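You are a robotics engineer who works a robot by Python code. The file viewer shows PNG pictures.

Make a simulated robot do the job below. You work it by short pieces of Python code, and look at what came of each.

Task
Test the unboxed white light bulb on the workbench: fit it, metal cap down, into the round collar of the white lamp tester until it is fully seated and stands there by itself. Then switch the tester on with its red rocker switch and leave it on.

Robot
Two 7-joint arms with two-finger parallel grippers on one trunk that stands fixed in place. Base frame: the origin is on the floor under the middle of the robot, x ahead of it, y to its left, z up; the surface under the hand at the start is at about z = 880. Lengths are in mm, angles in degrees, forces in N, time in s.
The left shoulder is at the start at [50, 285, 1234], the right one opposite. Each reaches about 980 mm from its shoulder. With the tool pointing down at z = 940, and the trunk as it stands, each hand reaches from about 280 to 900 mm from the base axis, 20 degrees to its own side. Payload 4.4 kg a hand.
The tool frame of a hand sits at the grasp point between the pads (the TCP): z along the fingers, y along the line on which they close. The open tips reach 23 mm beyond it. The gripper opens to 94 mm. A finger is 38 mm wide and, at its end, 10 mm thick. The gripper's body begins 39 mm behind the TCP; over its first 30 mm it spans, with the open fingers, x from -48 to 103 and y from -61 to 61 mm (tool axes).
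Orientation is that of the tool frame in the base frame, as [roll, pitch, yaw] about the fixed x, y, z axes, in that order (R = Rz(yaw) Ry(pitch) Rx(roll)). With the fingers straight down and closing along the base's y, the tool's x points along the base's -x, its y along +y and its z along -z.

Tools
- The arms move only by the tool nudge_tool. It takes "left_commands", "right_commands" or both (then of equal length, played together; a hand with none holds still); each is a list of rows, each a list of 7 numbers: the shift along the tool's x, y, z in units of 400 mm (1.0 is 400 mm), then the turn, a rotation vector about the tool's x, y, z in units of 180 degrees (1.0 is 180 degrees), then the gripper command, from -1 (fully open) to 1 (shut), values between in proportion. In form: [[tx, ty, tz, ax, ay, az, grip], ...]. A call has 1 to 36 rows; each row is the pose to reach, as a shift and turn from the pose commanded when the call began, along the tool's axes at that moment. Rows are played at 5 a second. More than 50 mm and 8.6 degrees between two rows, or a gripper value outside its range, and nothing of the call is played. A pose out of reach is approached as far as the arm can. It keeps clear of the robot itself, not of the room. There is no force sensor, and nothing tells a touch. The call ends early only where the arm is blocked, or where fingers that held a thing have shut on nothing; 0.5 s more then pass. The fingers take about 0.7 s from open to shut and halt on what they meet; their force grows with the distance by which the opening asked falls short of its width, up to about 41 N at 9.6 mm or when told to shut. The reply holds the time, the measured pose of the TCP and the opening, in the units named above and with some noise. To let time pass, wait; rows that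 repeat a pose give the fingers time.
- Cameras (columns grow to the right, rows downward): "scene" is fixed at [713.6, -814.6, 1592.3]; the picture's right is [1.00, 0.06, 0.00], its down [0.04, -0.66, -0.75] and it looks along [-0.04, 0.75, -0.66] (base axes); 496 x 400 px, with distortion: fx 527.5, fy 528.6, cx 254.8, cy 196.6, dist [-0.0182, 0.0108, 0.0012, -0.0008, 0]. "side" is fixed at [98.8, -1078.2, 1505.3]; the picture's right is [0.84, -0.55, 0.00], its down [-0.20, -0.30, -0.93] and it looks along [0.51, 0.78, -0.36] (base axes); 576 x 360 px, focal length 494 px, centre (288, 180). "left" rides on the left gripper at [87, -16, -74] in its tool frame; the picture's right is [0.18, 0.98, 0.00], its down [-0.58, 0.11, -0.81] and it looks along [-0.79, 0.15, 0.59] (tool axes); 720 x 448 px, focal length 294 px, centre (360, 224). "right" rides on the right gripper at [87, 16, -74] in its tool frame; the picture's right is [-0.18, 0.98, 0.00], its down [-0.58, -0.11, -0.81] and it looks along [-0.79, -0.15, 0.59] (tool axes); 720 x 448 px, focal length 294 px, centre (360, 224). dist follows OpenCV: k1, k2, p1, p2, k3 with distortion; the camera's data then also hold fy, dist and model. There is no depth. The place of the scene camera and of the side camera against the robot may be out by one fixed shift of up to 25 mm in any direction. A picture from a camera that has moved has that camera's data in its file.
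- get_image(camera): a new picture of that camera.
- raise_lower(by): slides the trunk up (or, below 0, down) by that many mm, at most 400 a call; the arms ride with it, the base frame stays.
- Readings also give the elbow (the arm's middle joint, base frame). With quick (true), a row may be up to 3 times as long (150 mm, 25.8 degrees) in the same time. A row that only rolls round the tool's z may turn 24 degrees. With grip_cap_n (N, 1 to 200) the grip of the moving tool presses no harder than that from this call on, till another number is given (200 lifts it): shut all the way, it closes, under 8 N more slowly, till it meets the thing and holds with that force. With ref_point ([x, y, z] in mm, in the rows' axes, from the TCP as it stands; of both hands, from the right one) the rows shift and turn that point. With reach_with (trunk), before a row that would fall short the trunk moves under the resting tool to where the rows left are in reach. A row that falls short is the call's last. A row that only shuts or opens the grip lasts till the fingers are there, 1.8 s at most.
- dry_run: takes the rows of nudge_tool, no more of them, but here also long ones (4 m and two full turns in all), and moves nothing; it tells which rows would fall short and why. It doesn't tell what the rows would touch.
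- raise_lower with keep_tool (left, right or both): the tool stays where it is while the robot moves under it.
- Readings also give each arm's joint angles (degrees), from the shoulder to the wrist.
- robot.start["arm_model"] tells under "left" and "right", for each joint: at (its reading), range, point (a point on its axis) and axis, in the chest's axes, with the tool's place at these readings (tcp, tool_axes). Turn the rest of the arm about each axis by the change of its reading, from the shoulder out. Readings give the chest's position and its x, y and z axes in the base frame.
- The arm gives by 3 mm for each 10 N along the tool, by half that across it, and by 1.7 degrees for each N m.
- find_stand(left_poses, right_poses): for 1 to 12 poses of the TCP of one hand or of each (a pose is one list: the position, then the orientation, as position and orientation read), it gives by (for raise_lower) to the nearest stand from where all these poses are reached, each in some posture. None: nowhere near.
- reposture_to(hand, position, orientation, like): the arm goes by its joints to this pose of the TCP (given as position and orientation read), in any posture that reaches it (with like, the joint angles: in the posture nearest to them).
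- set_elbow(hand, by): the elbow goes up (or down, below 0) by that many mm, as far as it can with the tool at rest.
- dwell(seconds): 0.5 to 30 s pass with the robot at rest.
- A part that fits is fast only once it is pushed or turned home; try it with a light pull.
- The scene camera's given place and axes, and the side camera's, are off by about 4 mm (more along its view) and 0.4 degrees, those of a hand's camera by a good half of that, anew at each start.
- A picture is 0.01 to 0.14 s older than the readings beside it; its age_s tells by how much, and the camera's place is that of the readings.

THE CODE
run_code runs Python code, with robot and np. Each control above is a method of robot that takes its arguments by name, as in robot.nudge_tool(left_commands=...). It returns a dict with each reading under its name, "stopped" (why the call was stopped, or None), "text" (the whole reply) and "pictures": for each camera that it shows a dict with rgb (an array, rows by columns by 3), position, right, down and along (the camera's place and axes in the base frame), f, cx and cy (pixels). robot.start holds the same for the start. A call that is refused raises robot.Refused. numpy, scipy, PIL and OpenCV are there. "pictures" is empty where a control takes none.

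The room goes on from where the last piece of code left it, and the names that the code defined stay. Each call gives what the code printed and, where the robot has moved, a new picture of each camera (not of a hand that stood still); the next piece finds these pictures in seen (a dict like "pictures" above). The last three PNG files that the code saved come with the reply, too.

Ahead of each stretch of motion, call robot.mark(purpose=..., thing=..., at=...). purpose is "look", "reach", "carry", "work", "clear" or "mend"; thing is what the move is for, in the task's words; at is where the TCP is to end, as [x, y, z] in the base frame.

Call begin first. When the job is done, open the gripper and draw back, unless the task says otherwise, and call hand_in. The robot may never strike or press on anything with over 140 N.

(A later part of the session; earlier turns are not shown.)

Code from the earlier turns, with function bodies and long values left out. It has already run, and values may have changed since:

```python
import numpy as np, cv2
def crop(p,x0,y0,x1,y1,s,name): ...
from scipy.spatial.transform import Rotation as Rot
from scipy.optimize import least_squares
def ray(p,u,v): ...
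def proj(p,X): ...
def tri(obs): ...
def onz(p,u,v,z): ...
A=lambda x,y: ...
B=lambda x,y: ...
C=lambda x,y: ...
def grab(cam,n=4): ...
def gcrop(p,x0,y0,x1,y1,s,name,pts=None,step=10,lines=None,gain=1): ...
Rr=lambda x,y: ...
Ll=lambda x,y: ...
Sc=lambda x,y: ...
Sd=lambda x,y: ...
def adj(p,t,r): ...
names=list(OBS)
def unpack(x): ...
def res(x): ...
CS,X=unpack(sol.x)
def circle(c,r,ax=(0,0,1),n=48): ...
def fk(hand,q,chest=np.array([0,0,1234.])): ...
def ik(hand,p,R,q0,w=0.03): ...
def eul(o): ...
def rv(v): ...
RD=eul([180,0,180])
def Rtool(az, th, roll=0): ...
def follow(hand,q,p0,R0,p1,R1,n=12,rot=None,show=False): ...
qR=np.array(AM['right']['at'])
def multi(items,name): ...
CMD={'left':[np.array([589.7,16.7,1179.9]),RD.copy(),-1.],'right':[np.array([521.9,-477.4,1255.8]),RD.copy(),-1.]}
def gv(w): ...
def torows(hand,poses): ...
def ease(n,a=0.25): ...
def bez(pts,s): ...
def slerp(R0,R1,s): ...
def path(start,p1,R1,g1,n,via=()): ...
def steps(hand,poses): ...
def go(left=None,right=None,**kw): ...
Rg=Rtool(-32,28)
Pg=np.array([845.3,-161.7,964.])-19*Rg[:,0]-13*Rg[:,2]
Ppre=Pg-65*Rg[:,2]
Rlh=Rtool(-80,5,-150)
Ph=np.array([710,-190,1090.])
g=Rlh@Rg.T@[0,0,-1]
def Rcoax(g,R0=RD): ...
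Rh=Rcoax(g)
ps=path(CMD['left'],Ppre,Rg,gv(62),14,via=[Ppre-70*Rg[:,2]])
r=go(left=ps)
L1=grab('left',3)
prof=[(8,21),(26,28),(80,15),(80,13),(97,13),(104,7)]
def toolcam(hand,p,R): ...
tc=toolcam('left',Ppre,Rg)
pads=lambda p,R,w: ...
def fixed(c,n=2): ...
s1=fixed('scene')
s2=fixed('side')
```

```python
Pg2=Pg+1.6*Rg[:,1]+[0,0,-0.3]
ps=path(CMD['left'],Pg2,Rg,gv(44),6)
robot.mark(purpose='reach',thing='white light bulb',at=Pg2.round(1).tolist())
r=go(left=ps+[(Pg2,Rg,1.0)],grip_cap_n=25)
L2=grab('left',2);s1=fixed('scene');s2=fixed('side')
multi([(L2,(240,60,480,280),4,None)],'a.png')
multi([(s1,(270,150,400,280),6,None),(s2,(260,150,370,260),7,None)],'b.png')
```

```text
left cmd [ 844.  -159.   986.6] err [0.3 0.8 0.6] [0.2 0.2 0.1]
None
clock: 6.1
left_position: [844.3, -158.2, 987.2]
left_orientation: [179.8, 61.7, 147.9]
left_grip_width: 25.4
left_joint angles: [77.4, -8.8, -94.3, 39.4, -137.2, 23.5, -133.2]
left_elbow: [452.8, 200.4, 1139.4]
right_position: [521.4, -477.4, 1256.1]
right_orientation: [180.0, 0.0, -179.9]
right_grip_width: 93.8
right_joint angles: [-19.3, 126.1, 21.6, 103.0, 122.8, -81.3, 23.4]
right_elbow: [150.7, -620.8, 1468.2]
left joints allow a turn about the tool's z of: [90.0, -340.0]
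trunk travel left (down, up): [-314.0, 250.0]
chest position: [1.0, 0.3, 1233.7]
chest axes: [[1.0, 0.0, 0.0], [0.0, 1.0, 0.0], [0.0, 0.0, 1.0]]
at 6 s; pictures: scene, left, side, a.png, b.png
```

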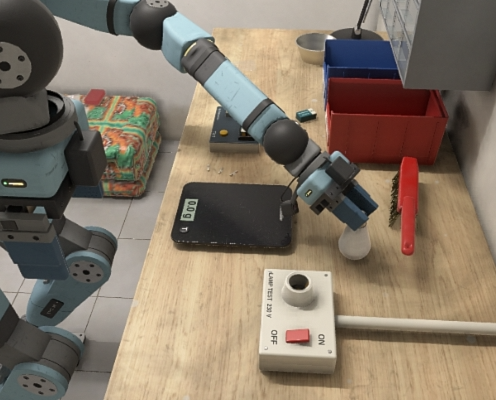

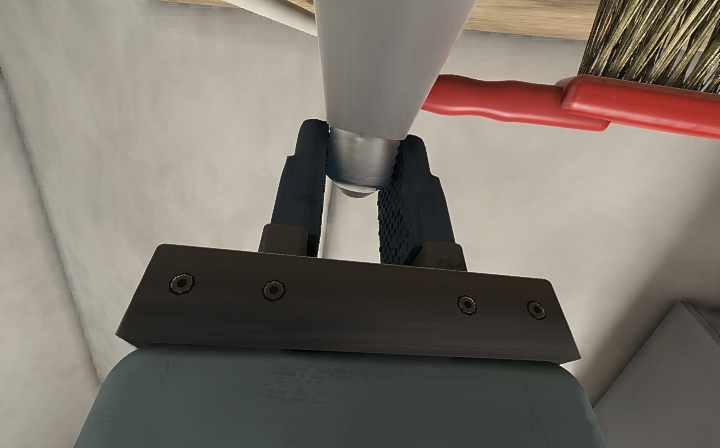

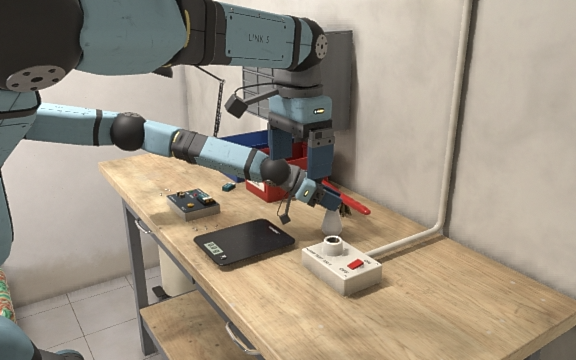

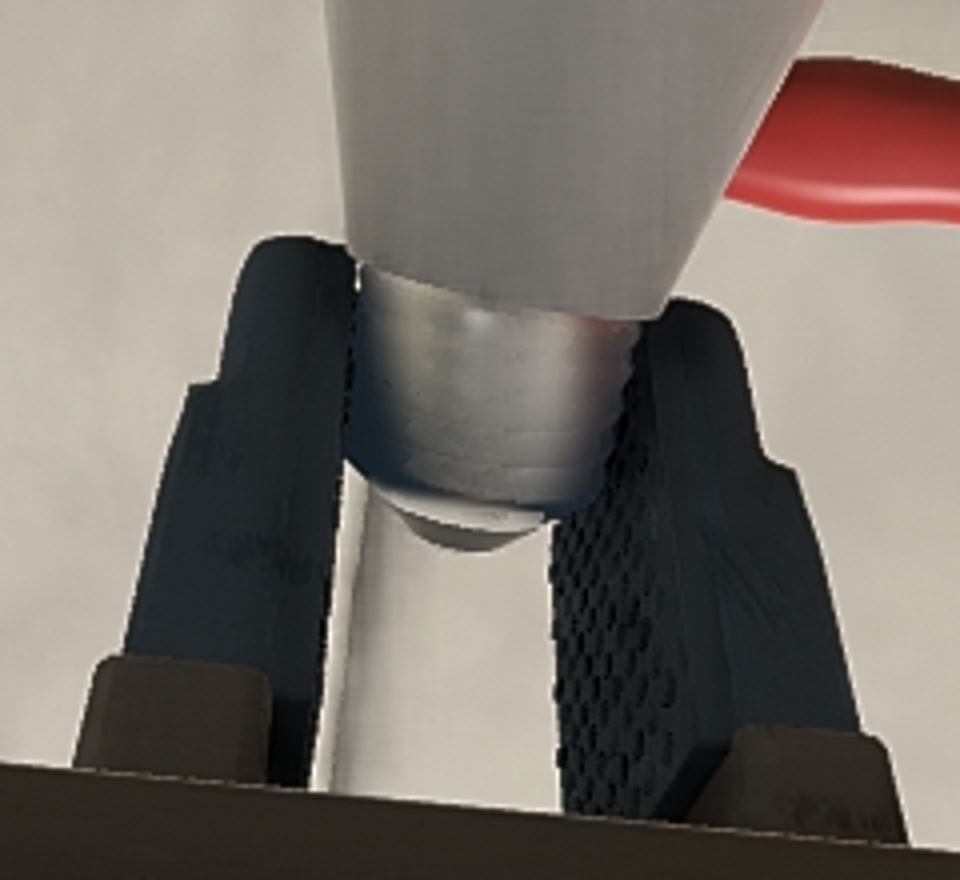

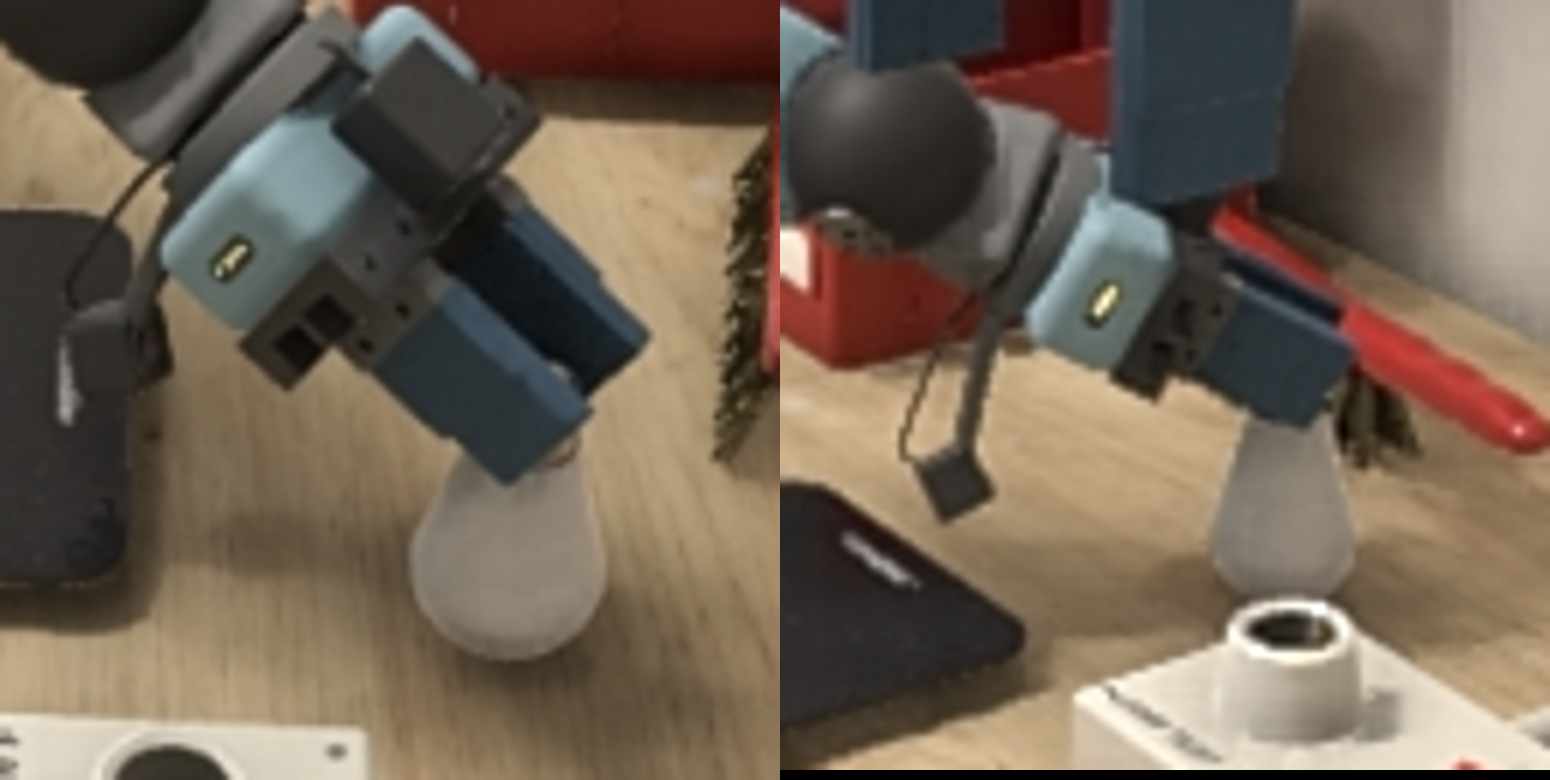

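```python
Ph=np.array([720,-195,1085.])
n=26;ps=[]
sp=ease(n,.2);sr=np.r_[0,0,ease(n-2,.18)]
for a,s in zip(sp,sr):
    ps.append((bez([Pg2,Pg2+[0,0,85],Ph+[40,10,5],Ph],a),Rtool(-32+(-80+32)*s,28+(5-28)*s,-150*s),1.0))
print(steps('left',ps))
gl=Rg.T@np.array([0,0,-1.]); Bl=Rg.T@(np.array([845.3,-161.7,878.1])-Pg) # globe's end in left tool frame
print([round((p+R@(Bl-27*gl))[2]-28) for p,R,_ in ps]);print([round((p+R@np.array([103,-16,-39]))[2]) for p,R,_ in ps])
d=robot.dry_run(left_commands=torows('left',ps))['text'];print(d)
if 'every row' in d and steps('left',ps)[1]<8.55:
    robot.mark(purpose='carry',thing='white light bulb',at=Ph.tolist())
    r=go(left=ps)
```

```text
(np.float64(9.7), np.float64(7.5))
[879, 883, 889, 898, 908, 918, 930, 941, 953, 966, 978, 991, 1003, 1016, 1029, 1041, 1053, 1064, 1075, 1085, 1093, 1101, 1107, 1111, 1114, 1115]
[916, 920, 927, 935, 945, 957, 970, 983, 997, 1012, 1027, 1042, 1058, 1074, 1089, 1104, 1118, 1132, 1144, 1155, 1165, 1173, 1179, 1183, 1184, 1185]
every row is in reach
left cmd [ 720. -195. 1085.] err [0.7 0.8 1.5] [0.  0.1 0.2]
None
clock: 11.7
left_position: [720.7, -194.2, 1086.5]
left_orientation: [-100.0, -59.7, -161.2]
left_grip_width: 25.4
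left_joint angles: [59.6, -2.8, -54.3, 60.0, -71.4, 35.8, -92.1]
left_elbow: [414.4, 248.1, 1031.4]
right_position: [521.4, -477.5, 1256.1]
right_orientation: [180.0, 0.0, -179.9]
right_grip_width: 93.8
right_joint angles: [-19.3, 126.1, 21.6, 103.0, 122.8, -81.3, 23.4]
right_elbow: [150.7, -620.8, 1468.2]
left joints allow a turn about the tool's z of: [80.0, -330.0]
trunk travel left (down, up): [-314.0, 250.0]
chest position: [1.0, 0.3, 1233.9]
chest axes: [[1.0, 0.0, 0.0], [0.0, 1.0, 0.0], [0.0, 0.0, 1.0]]
at 12 s; pictures: scene, left, side
```

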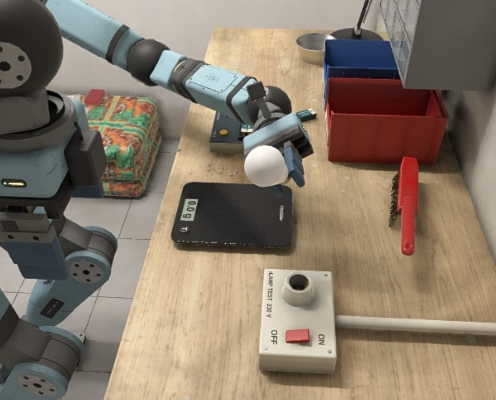

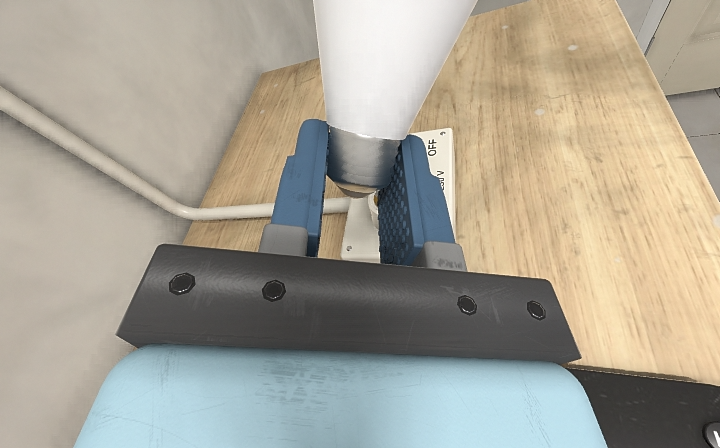

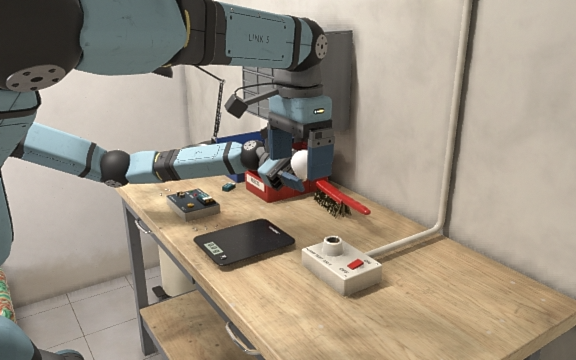

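```python
Plh,Rlh,_=CMD['left'];Plh=Plh+[0.5,0.5,1]
g=Rlh@gl;Bend=Plh+Rlh@Bl;Ring=Bend-26*g
print(g,Bend,Ring)
Rh=Rcoax(g);Prp=Ring+85*g
qt,e=ik('right',Prp,Rh,np.array([88,56,-76,99,105,-63,39.]));print(qt.round(0),e)
o=Rot.from_matrix(Rh).as_euler('xyz',degrees=True);print(Prp,o)
robot.mark(purpose='reach',thing='white light bulb',at=Ring.round(1).tolist())
r=robot.reposture_to(hand='right',position=Prp.tolist(),orientation=o.tolist(),like=qt.tolist())
print(r['stopped'],r['text'])
CMD['right']=[Prp.copy(),Rh.copy(),-1.]
prof=[(0,12),(8,21),(26,28),(80,14.8),(80,13.2),(97,13.2),(105,5)]
bl=lambda p,E,g:[proj(p,circle(E-h*g,r_,g)) for h,r_ in prof]
R1=grab('right',2);s1=fixed('scene');s2=fixed('side')
multi([(R1,(160,0,560,300),3,bl(R1,Bend,g)+[proj(R1,a) for a in pads(Prp,Rh,94)])],'a.png')
multi([(s1,(200,80,330,210),6,bl(s1,Bend,g)),(s2,(240,100,350,210),7,bl(s2,Bend,g))],'b.png')
print({a:b for a,b in R1.items() if a!='rgb'},toolcam('right',Prp,Rh))
```

```text
[-0.34198153 -0.60287262  0.72082816] [ 684.26597814 -262.10251456 1163.17798265] [ 693.15749798 -246.42782644 1144.4364505 ]
[ 88.  57. -75.  96. 107. -62.  37.] 0.0022356799469310444
[ 664.08906772 -297.67199913 1205.70684406] [140.09220122  19.99764581 172.67504922]
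None clock: 16.7
left_position: [720.3, -194.0, 1086.9]
left_orientation: [-100.0, -59.7, -161.2]
left_grip_width: 25.4
left_joint angles: [59.7, -2.8, -54.4, 60.1, -71.4, 35.8, -92.0]
left_elbow: [416.1, 247.8, 1034.7]
right_position: [664.0, -297.4, 1206.8]
right_orientation: [140.1, 19.9, 172.5]
right_grip_width: 93.8
right_joint angles: [85.2, 56.4, -71.3, 96.4, 105.1, -63.9, 37.9]
right_elbow: [299.2, -625.2, 1219.9]
trunk travel left (down, up): [-314.0, 250.0]
chest position: [0.9, 0.1, 1233.7]
chest axes: [[1.0, 0.0, 0.0001], [0.0, 1.0, 0.0002], [-0.0001, -0.0002, 1.0]]
{'position': array([ 557.2, -318.3, 1240.7]), 'right': array([0.0567, 0.7521, 0.6567]), 'down': array([ 0.279 , -0.6434,  0.7128]), 'along': array([ 0.9587,  0.1428, -0.2463]), 'f': 294.1, 'cx': 360.0, 'cy': 224.0, 'age_s': 0.029} {'position': array([ 555.77820123, -319.2405129 , 1238.94169646]), 'right': array([0.05325633, 0.75339597, 0.6553774 ]), 'down': array([ 0.28110043, -0.64107725,  0.7141147 ]), 'along': array([ 0.958209  ,  0.14638806, -0.24576851]), 'f': 294.1, 'cx': 360.0, 'cy': 224.0}
at 17 s; pictures: scene, right, side, a.png, b.png
```

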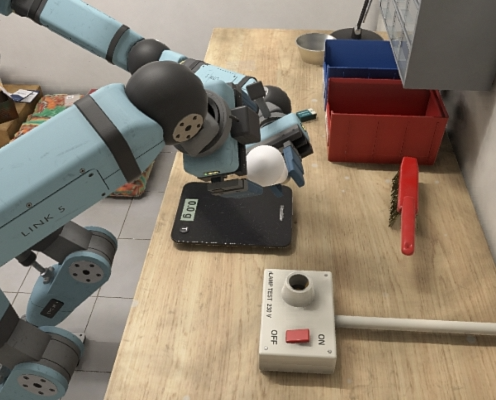

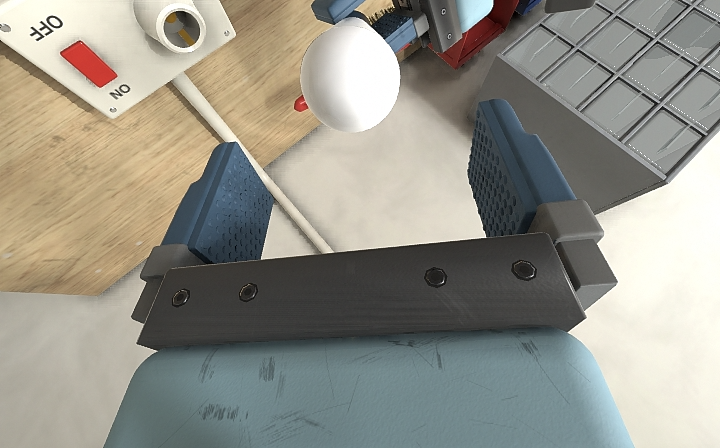

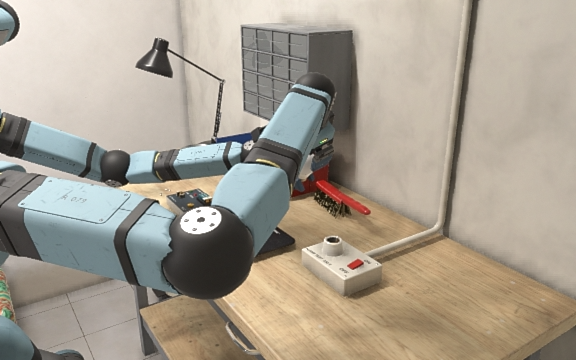

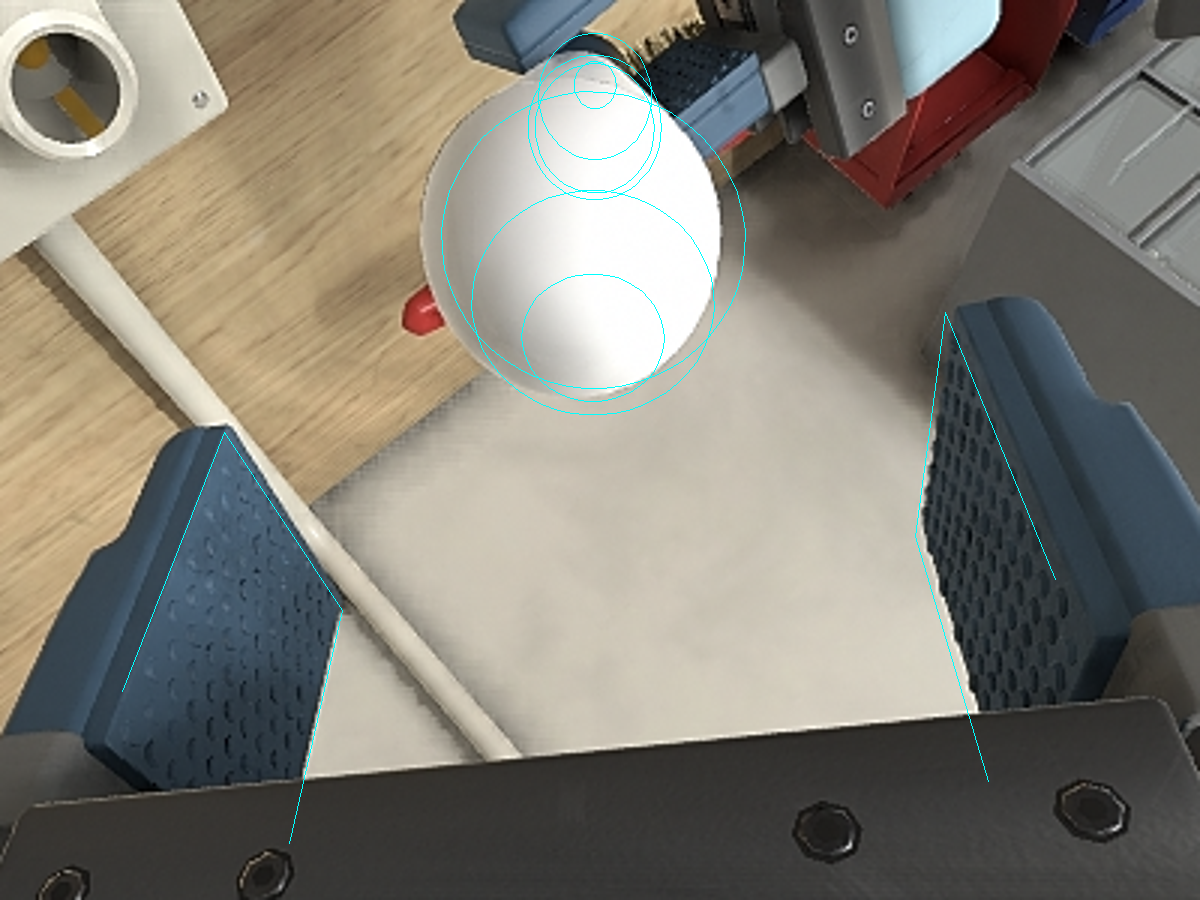

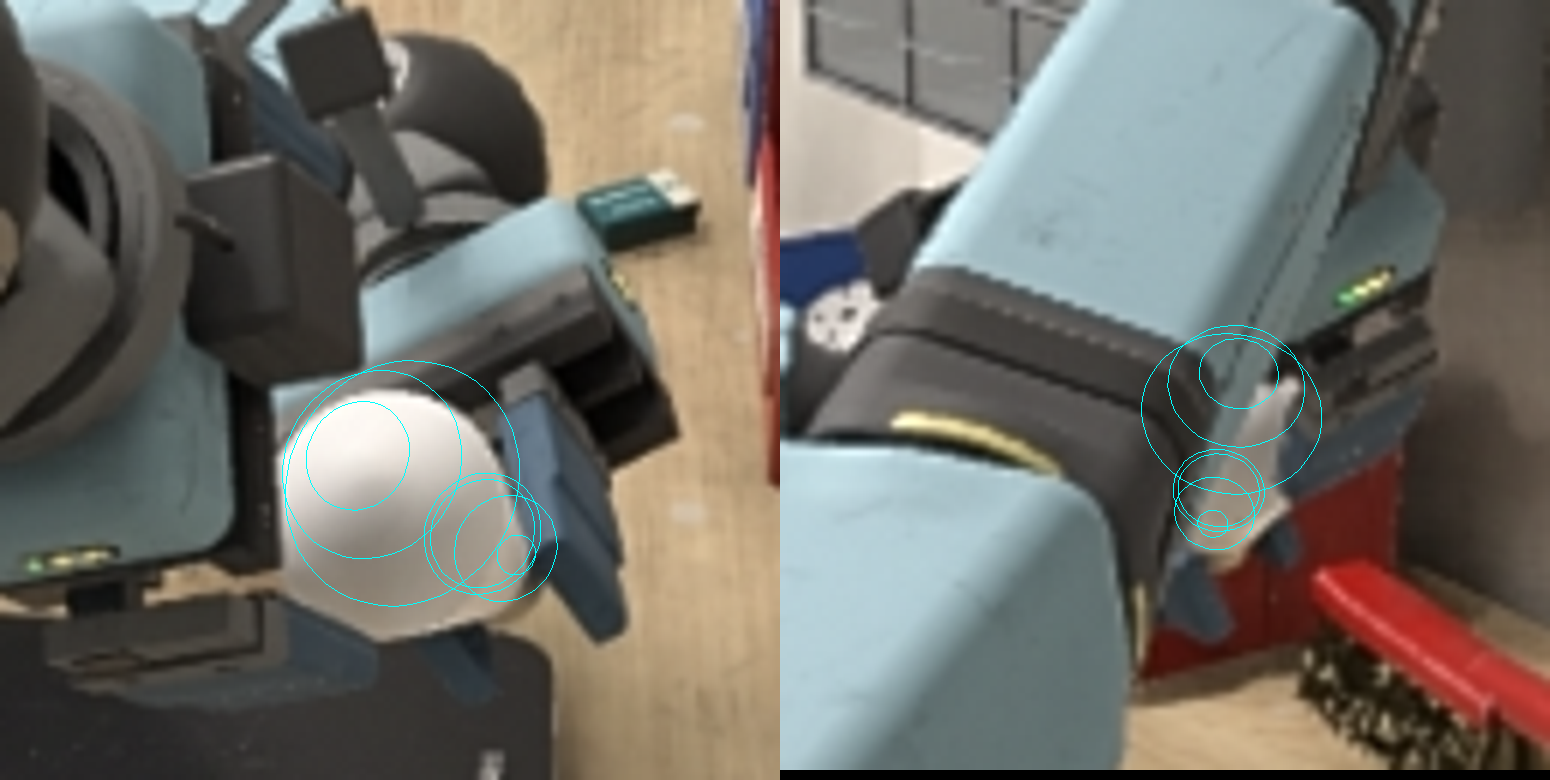

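```python
L3=grab('left',2)
multi([(R1,(285,0,415,140),7,None)],'a.png')
multi([(L2,(290,0,490,210),4,None),(L3,(290,0,490,210),4,None)],'b.png')
multi([(R1,(0,0,250,130),6,None)],'c.png')
print({a:b for a,b in L3.items() if a!='rgb'},toolcam('left',CMD['left'][0],Rlh))
```

```text
{'position': array([ 678.4, -134.1, 1175.1]), 'right': array([-0.9338, -0.1378, -0.3301]), 'down': array([ 0.0427,  0.8732, -0.4855]), 'along': array([ 0.3552, -0.4674, -0.8095]), 'f': 294.1, 'cx': 360.0, 'cy': 224.0, 'age_s': 0.026} {'position': array([ 679.26705971, -134.70266777, 1174.47658521]), 'right': array([-0.93375935, -0.13521317, -0.33131875]), 'down': array([ 0.04651994,  0.87212303, -0.48702629]), 'along': array([ 0.35504818, -0.470163  , -0.80801216]), 'f': 294.1, 'cx': 360.0, 'cy': 224.0}
at 17 s; pictures: a.png, b.png, c.png
```

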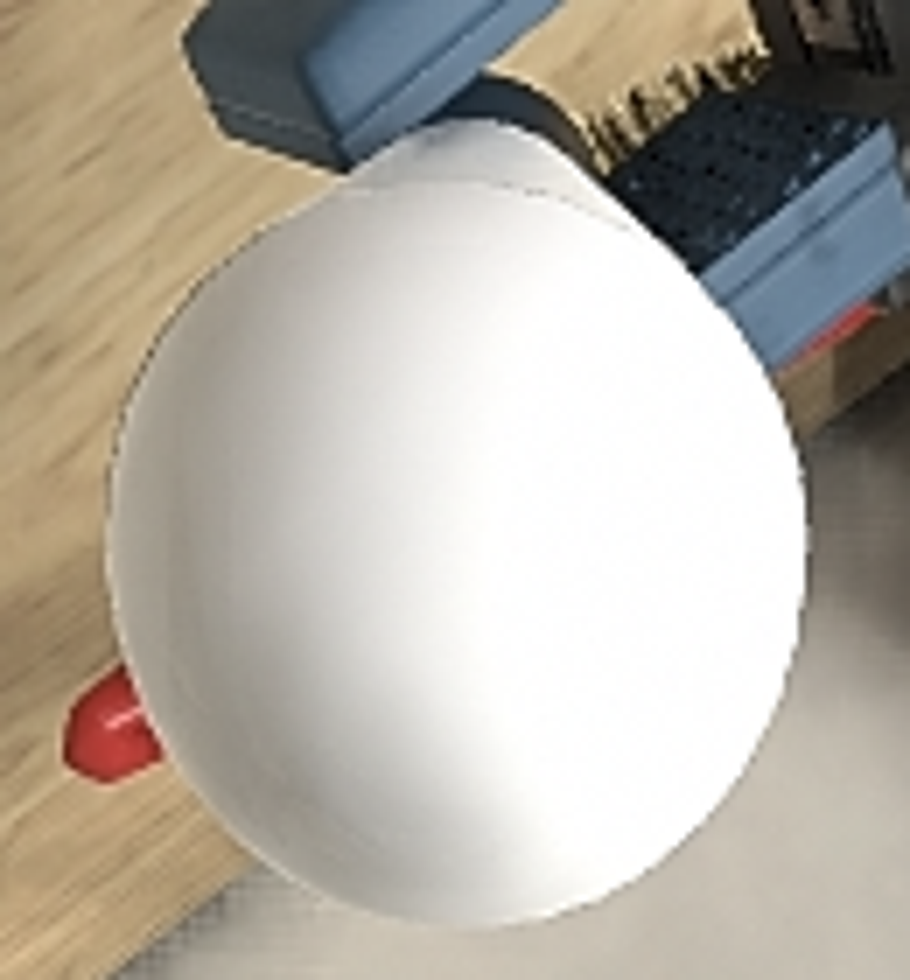

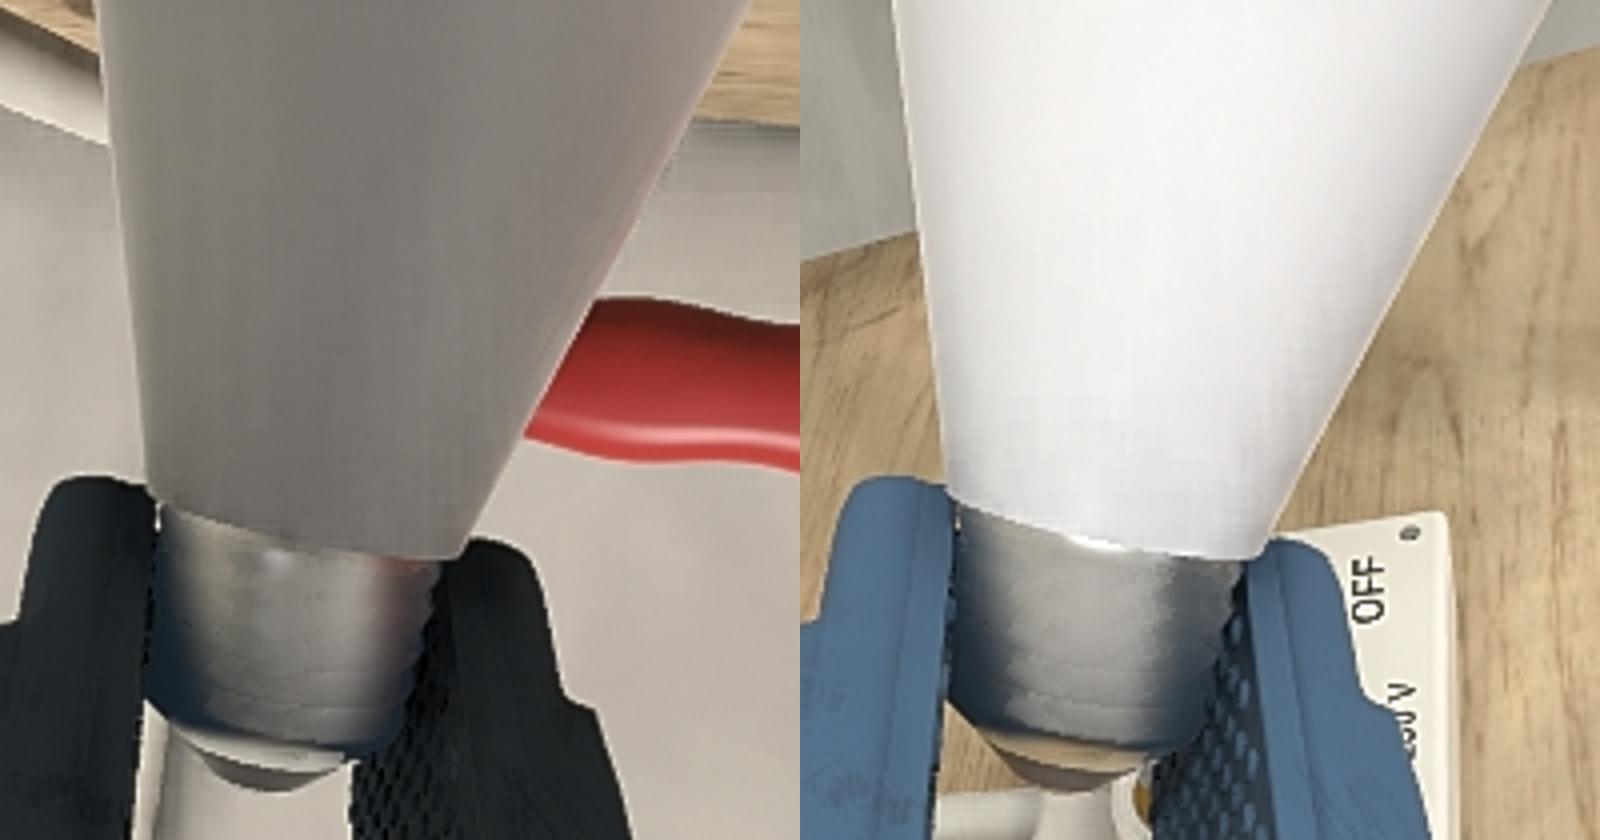

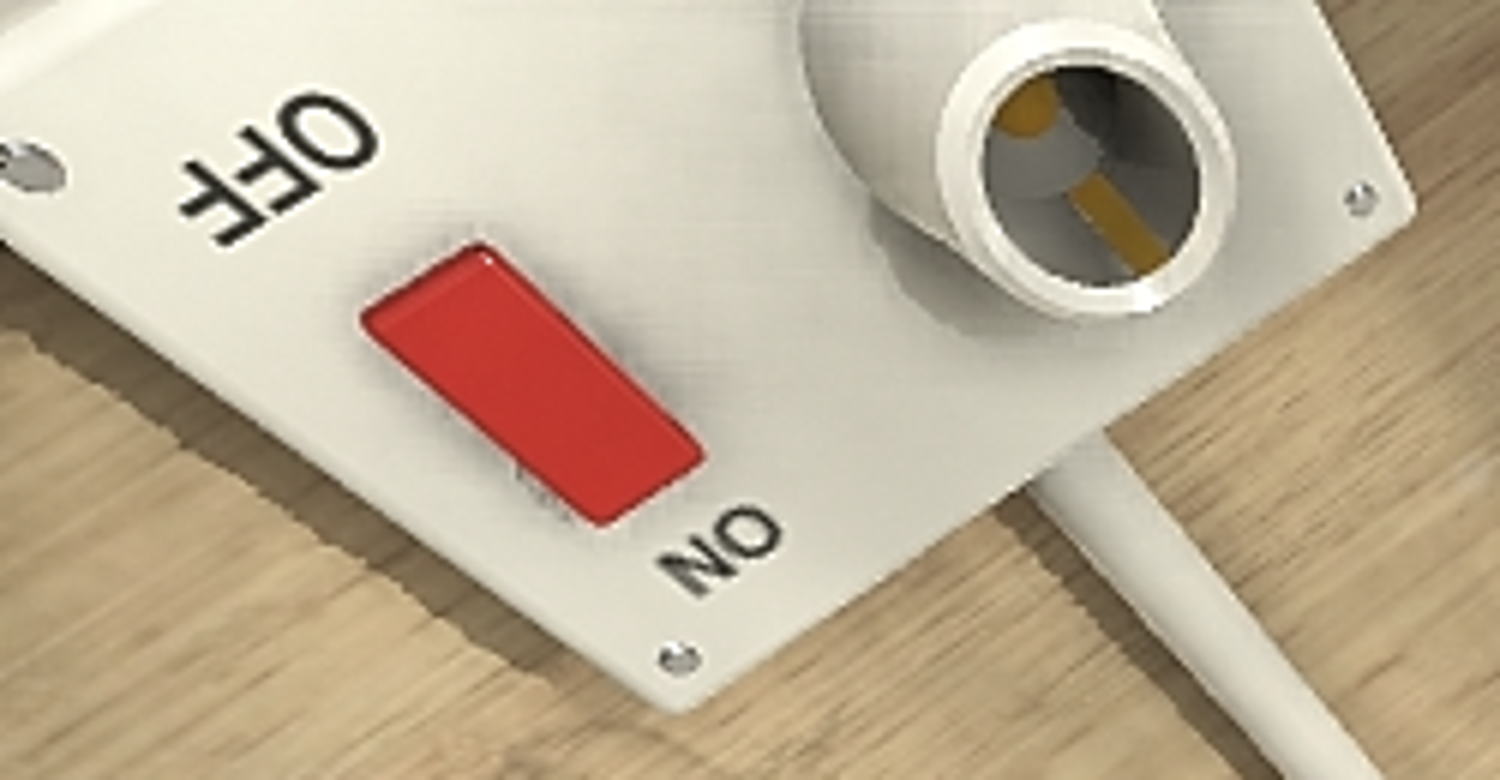

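```python
def pix(box,s,pts,off=0):return np.array([(box[0]+(x-off)/s-.5,box[1]+y/s-.5) for x,y in pts])
def mkprof(rw,hw,c,rn):
    o=[(h,rw*np.sqrt(max(1e-4,1-((hw-h)/c)**2))) for h in hw*(1-np.cos(np.linspace(0,np.pi/2,12)))]
    return o+[(80,rn)]
def polyd(poly,pts):
    a=poly;b=np.roll(poly,-1,0);e=b-a;L=np.linalg.norm(e,axis=1);k=L>1e-9;a=a[k];e=e[k]/L[k,None]
    n=np.stack([e[:,1],-e[:,0]],1);n*=np.sign(((a-poly.mean(0))*n).sum(1))[:,None]
    return np.max(pts@n.T-(a*n).sum(1),1)
from scipy.spatial import ConvexHull
def hull(p,E,g,pf):
    u=proj(p,np.vstack([circle(E-h*g,r_,g,64) for h,r_ in pf]));return u[ConvexHull(u).vertices]
e_s0=pix((330,200),10,[(85,430),(95,490),(150,565),(250,602),(340,575),(395,510),(410,440),(385,280),(200,200),(140,310)])
e_r0=pix((540,125),10,[(1090,215),(1150,135),(1250,85),(1310,80),(1400,115),(1437,165),(1455,270),(1477,385),(1220,435),(1280,482)],1020)
e_l3=pix((290,0),4,[(895,0),(920,230),(948,480),(1553,0),(1412,260),(1265,545),(955,497),(1050,528),(1150,549),(1250,557)],800)
e_l2=pix((290,0),4,[(97,0),(120,230),(147,480),(753,0),(612,260),(464,545),(155,497),(250,528),(350,549),(450,558)])
e_l1=pix((325,20),10,[(160,0),(185,235),(893,10),(752,352)])
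e_r1=pix((285,0),7,[(107,550),(122,430),(170,320),(250,232),(340,178),(470,118),(540,140),(610,195),(700,280),(770,375),(803,480),(806,580),(780,700),(720,810),(620,893),(480,928),(340,905),(240,845),(160,745),(122,650)])
seam1=pix((285,0),7,[(350,192),(450,181),(540,193),(625,228)])
e_s1=pix((200,80),6,[(370,389),(440,400),(490,450),(282,450),(280,550),(330,620),(390,640),(480,618)])
dn=np.array([0,0,-1.])
def unp(x):
    pf=mkprof(*x[:4]);E0=np.array([x[4],x[5],x[6]]);gg=rv(x[10:13])@g;E=Bend-80*g+x[7:10]+80*gg
    return pf,E0,E,gg
def f(x):
    pf,E0,E,gg=unp(x);z=np.zeros(3);T=x[13:].reshape(-1,3)
    o=[polyd(hull(adj(CS['scene'],T[0],z),E0,dn,pf),e_s0)/.4,polyd(hull(adj(CS['right'],T[1],z),E0,dn,pf),e_r0)/.4,
       polyd(hull(adj(L1,T[2],z),E0,dn,pf),e_l1)/.4,polyd(hull(adj(L2,T[3],z),E0,dn,pf),e_l2)/.4,
       polyd(hull(adj(L3,T[4],z),E,gg,pf),e_l3)/.4,polyd(hull(R1,E,gg,pf),e_r1)/.4,polyd(hull(R1,E,gg,[pf[-2]]),seam1)/.6,
       polyd(hull(adj(s1,T[5],z),E,gg,pf),e_s1)/.5,T[:4].ravel()/1.2,T[4:].ravel()/3,x[10:13]/3,[(x[6]-878.1)/1]]
    return np.concatenate(o)
s=least_squares(f,np.r_[28,26,28,14.8,845.3,-161.7,878.1,np.zeros(6+18)],diff_step=None,x_scale=1)
print(s.x[:13].round(2),s.x[13:].reshape(-1,3).round(1),s.cost)
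PF,E0,Ef,gf=unp(s.x);BP=s.x[:4]
print('ring',Ef-BP[1]*gf,'in right tool',Rh.T@(Ef-BP[1]*gf-R1['position'])+[87,16,-74],'axis',Rh.T@gf, 'left frame axis',Rlh.T@gf,gl)
cl=lambda h:np.vstack([h,h[:1]])
multi([(R1,(285,0,415,140),7,[cl(hull(R1,Ef,gf,PF)),proj(R1,circle(Ef-97*gf,13.2,gf)),proj(R1,circle(Ef-BP[1]*gf,BP[0],gf))])],'a.png')
for n,(u,v),z in[('screw_on',(679,659),922.9),('screw_far',(1360,199),922.9),('screw_off',(30,166),922.9),('collar',(1092,176),951.5)]:
    print(n,onz(R1,u/6-.5,v/6-.5,z),X[names.index(n)].round(1))
```

```text
[ 2.7890e+01  2.6950e+01  2.7600e+01  1.4300e+01  8.4618e+02 -1.6131e+02
  8.7840e+02  8.3000e-01 -7.0000e-01 -4.3100e+00  7.6000e-01 -9.5000e-01
 -4.3000e-01] [[ 0.1  0.4  0.1]
 [-0.2 -0.4 -0.4]
 [-0.9  0.4  0.2]
 [ 1.1 -0.4 -0.3]
 [-0.1 -0.7 -3.9]
 [ 2.2  0.9  2.1]] 66.1247340069743
ring [ 693.44173961 -246.91626057 1138.71106991] in right tool [ 3.44832675 -5.50255799 89.14395369] axis [ 0.01915791 -0.011687   -0.99974816] left frame axis [0.87999722 0.02167593 0.47448397] [ 8.82947593e-01 -1.65623579e-16  4.69471563e-01]
screw_on [ 794.  -388.8  922.9] [ 790.8 -390.5  922.9]
screw_far [ 793.9 -249.3  922.9] [ 791.  -251.   922.9]
screw_off [ 704.5 -388.6  922.9] [ 701.1 -390.2  922.9]
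collar [ 748.4 -289.   951.5] [ 745.6 -290.6  951.7]
at 17 s; pictures: a.png
```

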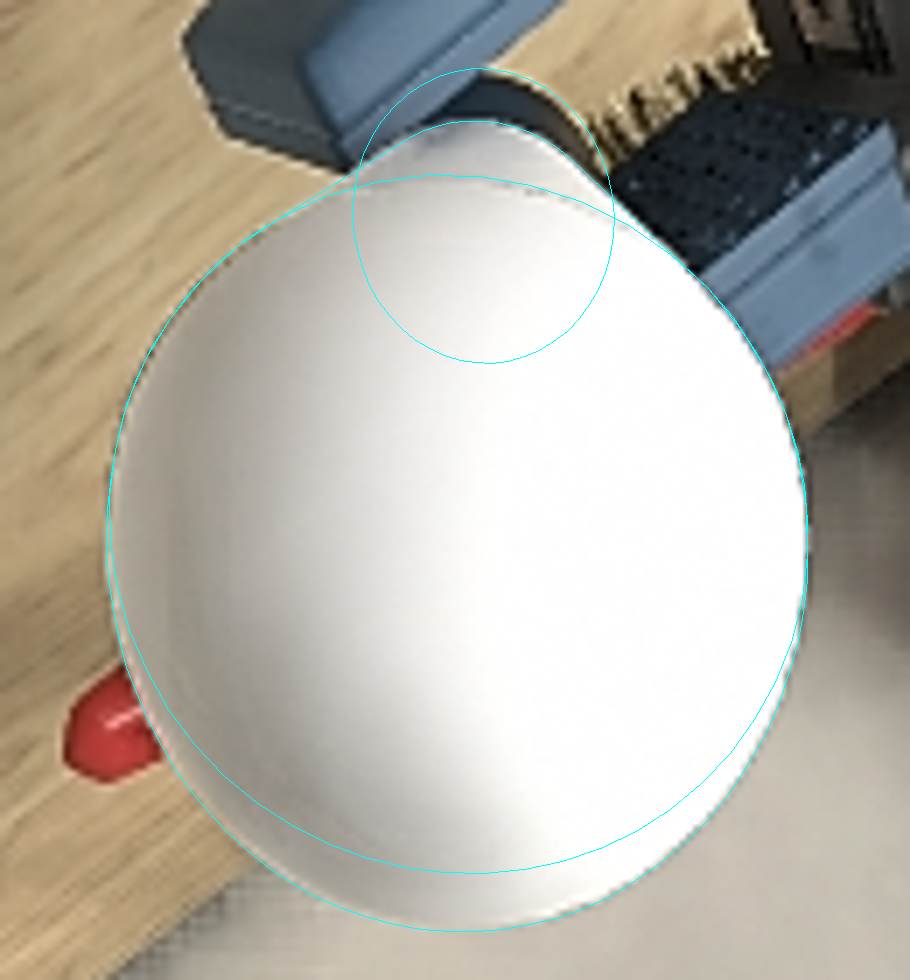

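```python
TC=toolcam('right',np.zeros(3),np.eye(3))
c=pix((160,0),3,[(229,427),(343,610),(951,310),(922,522)])
for (u,v),xx in zip(c,(19,-19,19,-19)):
    o,d=ray(TC,u,v);print((o+d*(23-o[2])/d[2]).round(1))
for u,v in[(180.5,297.5),(248.5,292),(435,277),(523.5,270)]:
    o,d=ray(TC,u,v);print('screw',(o+d*(27-o[0])/d[0]).round(1))
TC['rgb']=R1['rgb']
multi([(TC,(160,80,560,300),4,[proj(TC,a) for a in pads(np.zeros(3),np.eye(3),94)])],'a.png')
```

```text
[ 21.6 -47.1  23. ]
[-16.7 -47.7  23. ]
[21.6 46.1 23. ]
[-13.5  46.3  23. ]
screw [ 27.  -40.3 -45.5]
screw [ 27.  -22.2 -45.5]
screw [ 27.   21.3 -45.5]
screw [ 27.   39.3 -45.5]
at 17 s; pictures: a.png
```

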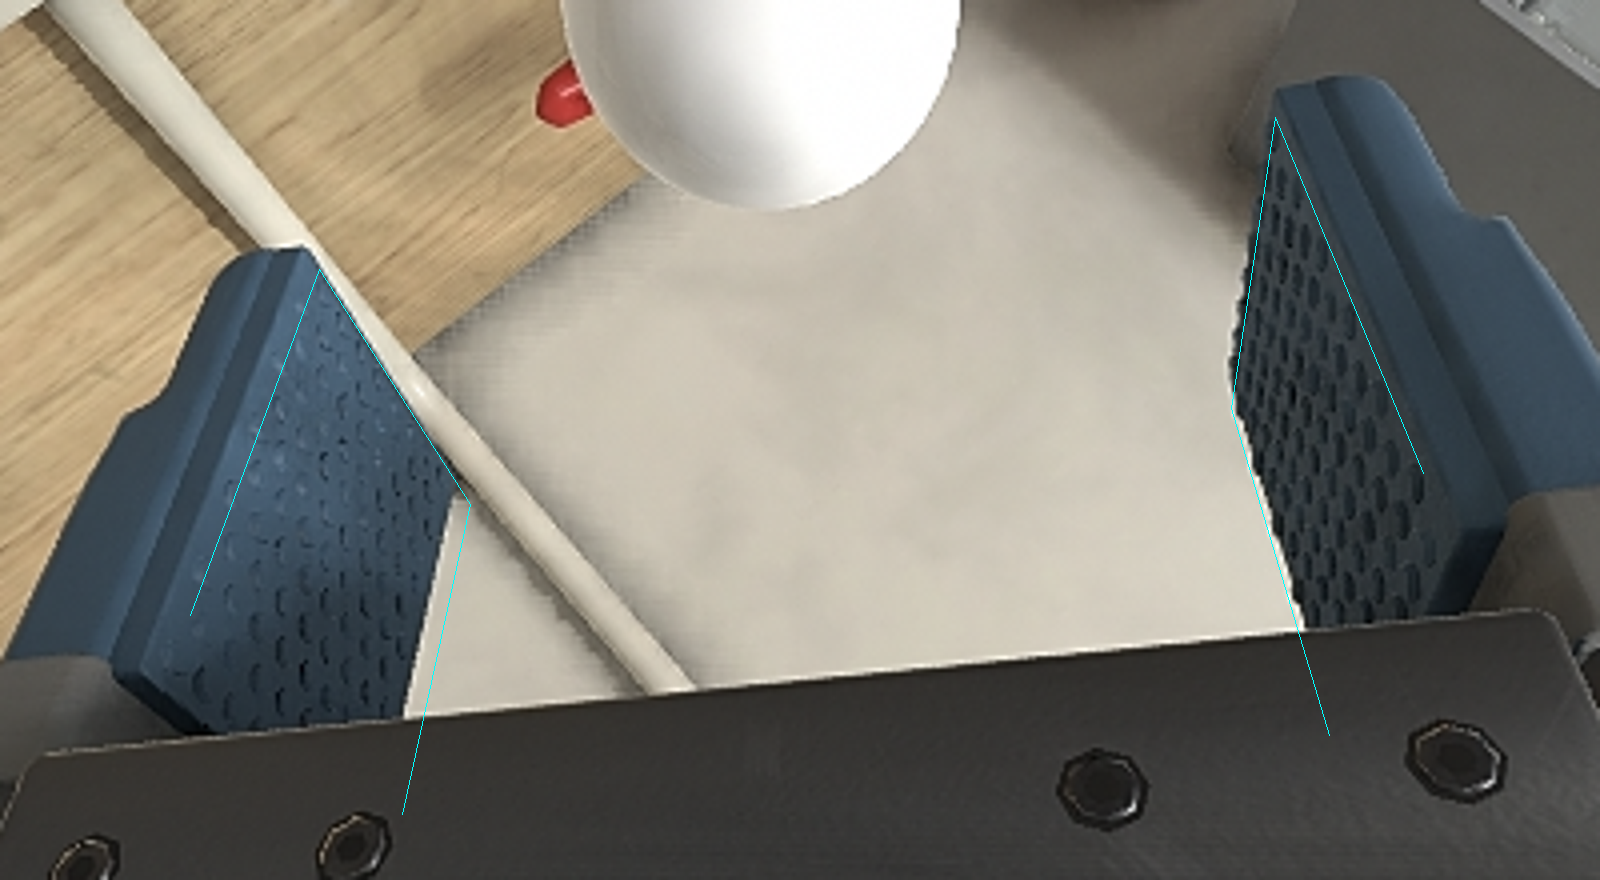

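```python
g2=g+0.7*(gf-g);g2/=np.linalg.norm(g2)
Rh2=Rcoax(g2);Pr=Prp+Rh@np.array([1.5,-5,91.])
robot.mark(purpose='reach',thing='white light bulb',at=Pr.round(1).tolist())
r=go(right=path(CMD['right'],Pr,Rh2,gv(74),7))
R2=grab('right',2);TC['rgb']=R2['rgb'];up=np.array([0,0,-1.])
multi([(TC,(200,0,520,300),4,[cl(hull(TC,np.array([2,-.5,-2-BP[1]]),up,PF))])],'a.png')
```

```text
right cmd [ 694.4 -246.6 1136.6] err [0.6 0.8 0.6] [-0.2  0.1  0.1]
None
clock: 18.5
left_position: [720.5, -193.8, 1086.8]
left_orientation: [-100.0, -59.7, -161.2]
left_grip_width: 25.4
left_joint angles: [59.7, -2.7, -54.4, 60.2, -71.5, 35.8, -92.0]
left_elbow: [416.1, 247.8, 1034.7]
right_position: [695.0, -245.8, 1137.2]
right_orientation: [139.7, 20.6, 172.5]
right_grip_width: 74.9
right_joint angles: [81.1, 50.2, -74.9, 93.5, 99.6, -56.5, 38.5]
right_elbow: [329.6, -595.7, 1194.5]
right joints allow a turn about the tool's z of: [130.0, -210.0]
trunk travel left (down, up): [-314.0, 250.0]
chest position: [1.1, 0.3, 1233.4]
chest axes: [[1.0, 0.0, 0.0], [0.0, 1.0, 0.0], [0.0, 0.0, 1.0]]
at 18 s; pictures: scene, right, side, a.png
```

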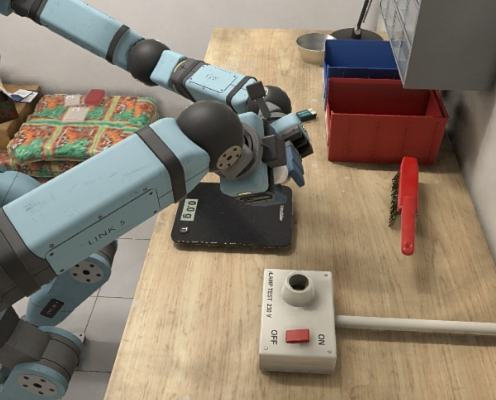

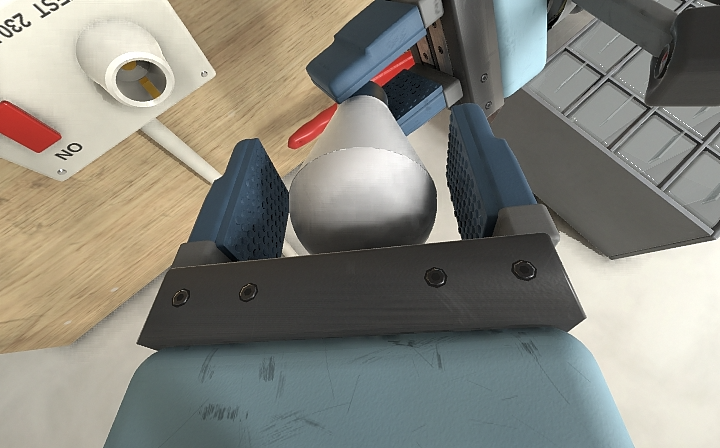

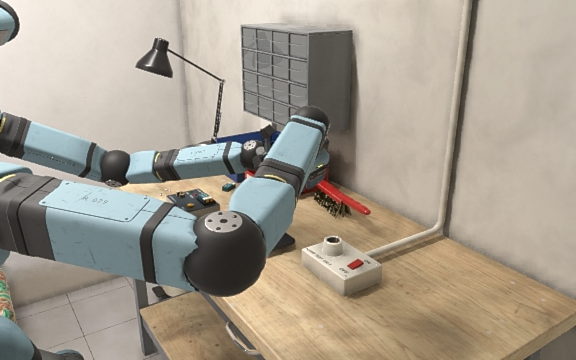

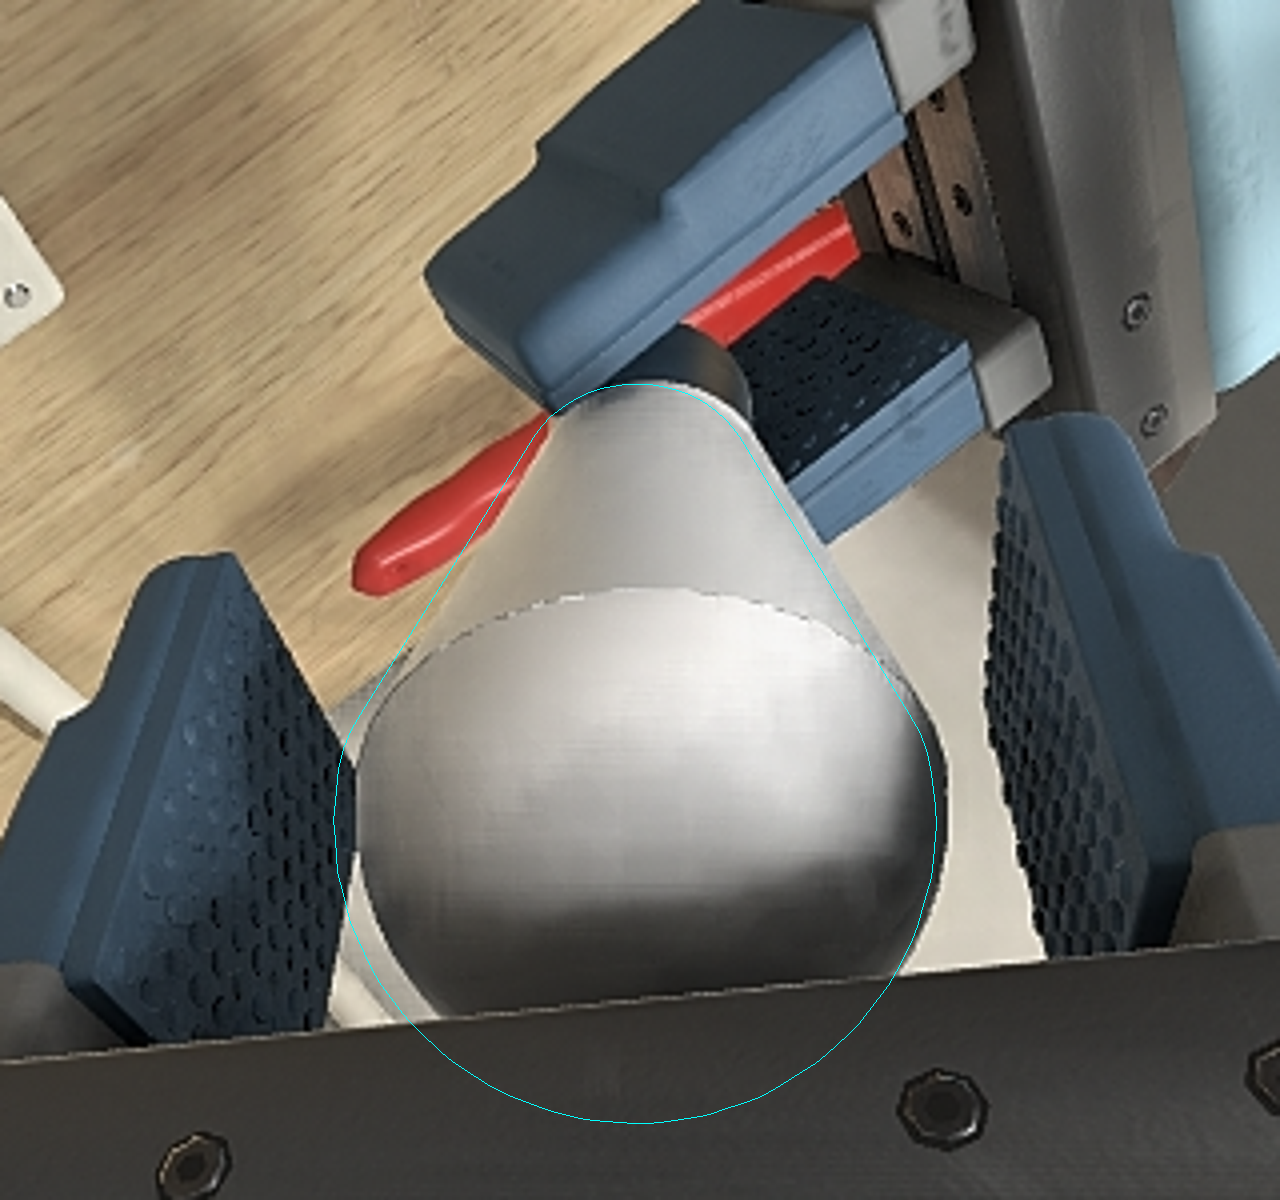

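```python
Pr2=Pr+Rh2@np.array([-.5,1.2,0.5])
robot.mark(purpose='reach',thing='white light bulb',at=Pr2.round(1).tolist())
r=go(right=[(Pr2,Rh2,gv(66)),(Pr2,Rh2,1.0)],grip_cap_n=20)
R3=grab('right',2);TC['rgb']=R3['rgb']
multi([(TC,(200,0,520,300),4,None)],'a.png')
```

```text
right cmd [ 694.9 -245.4 1137.1] err [-0.3 -0.   0.4] [0.2 0.2 0.2]
None
clock: 19.7
left_position: [720.4, -193.9, 1086.7]
left_orientation: [-100.0, -59.7, -161.2]
left_grip_width: 25.4
left_joint angles: [59.7, -2.8, -54.4, 60.1, -71.5, 35.8, -91.9]
left_elbow: [416.1, 247.8, 1034.7]
right_position: [694.6, -245.4, 1137.5]
right_orientation: [139.3, 20.5, 172.4]
right_grip_width: 55.1
right_joint angles: [80.9, 50.2, -74.6, 93.4, 99.9, -56.3, 38.5]
right_elbow: [331.1, -594.1, 1194.8]
right joints allow a turn about the tool's z of: [130.0, -210.0]
trunk travel left (down, up): [-314.0, 250.0]
chest position: [1.0, 0.3, 1233.4]
chest axes: [[1.0, 0.0, 0.0], [0.0, 1.0, 0.0], [0.0, 0.0, 1.0]]
at 20 s; pictures: scene, right, side, a.png
```

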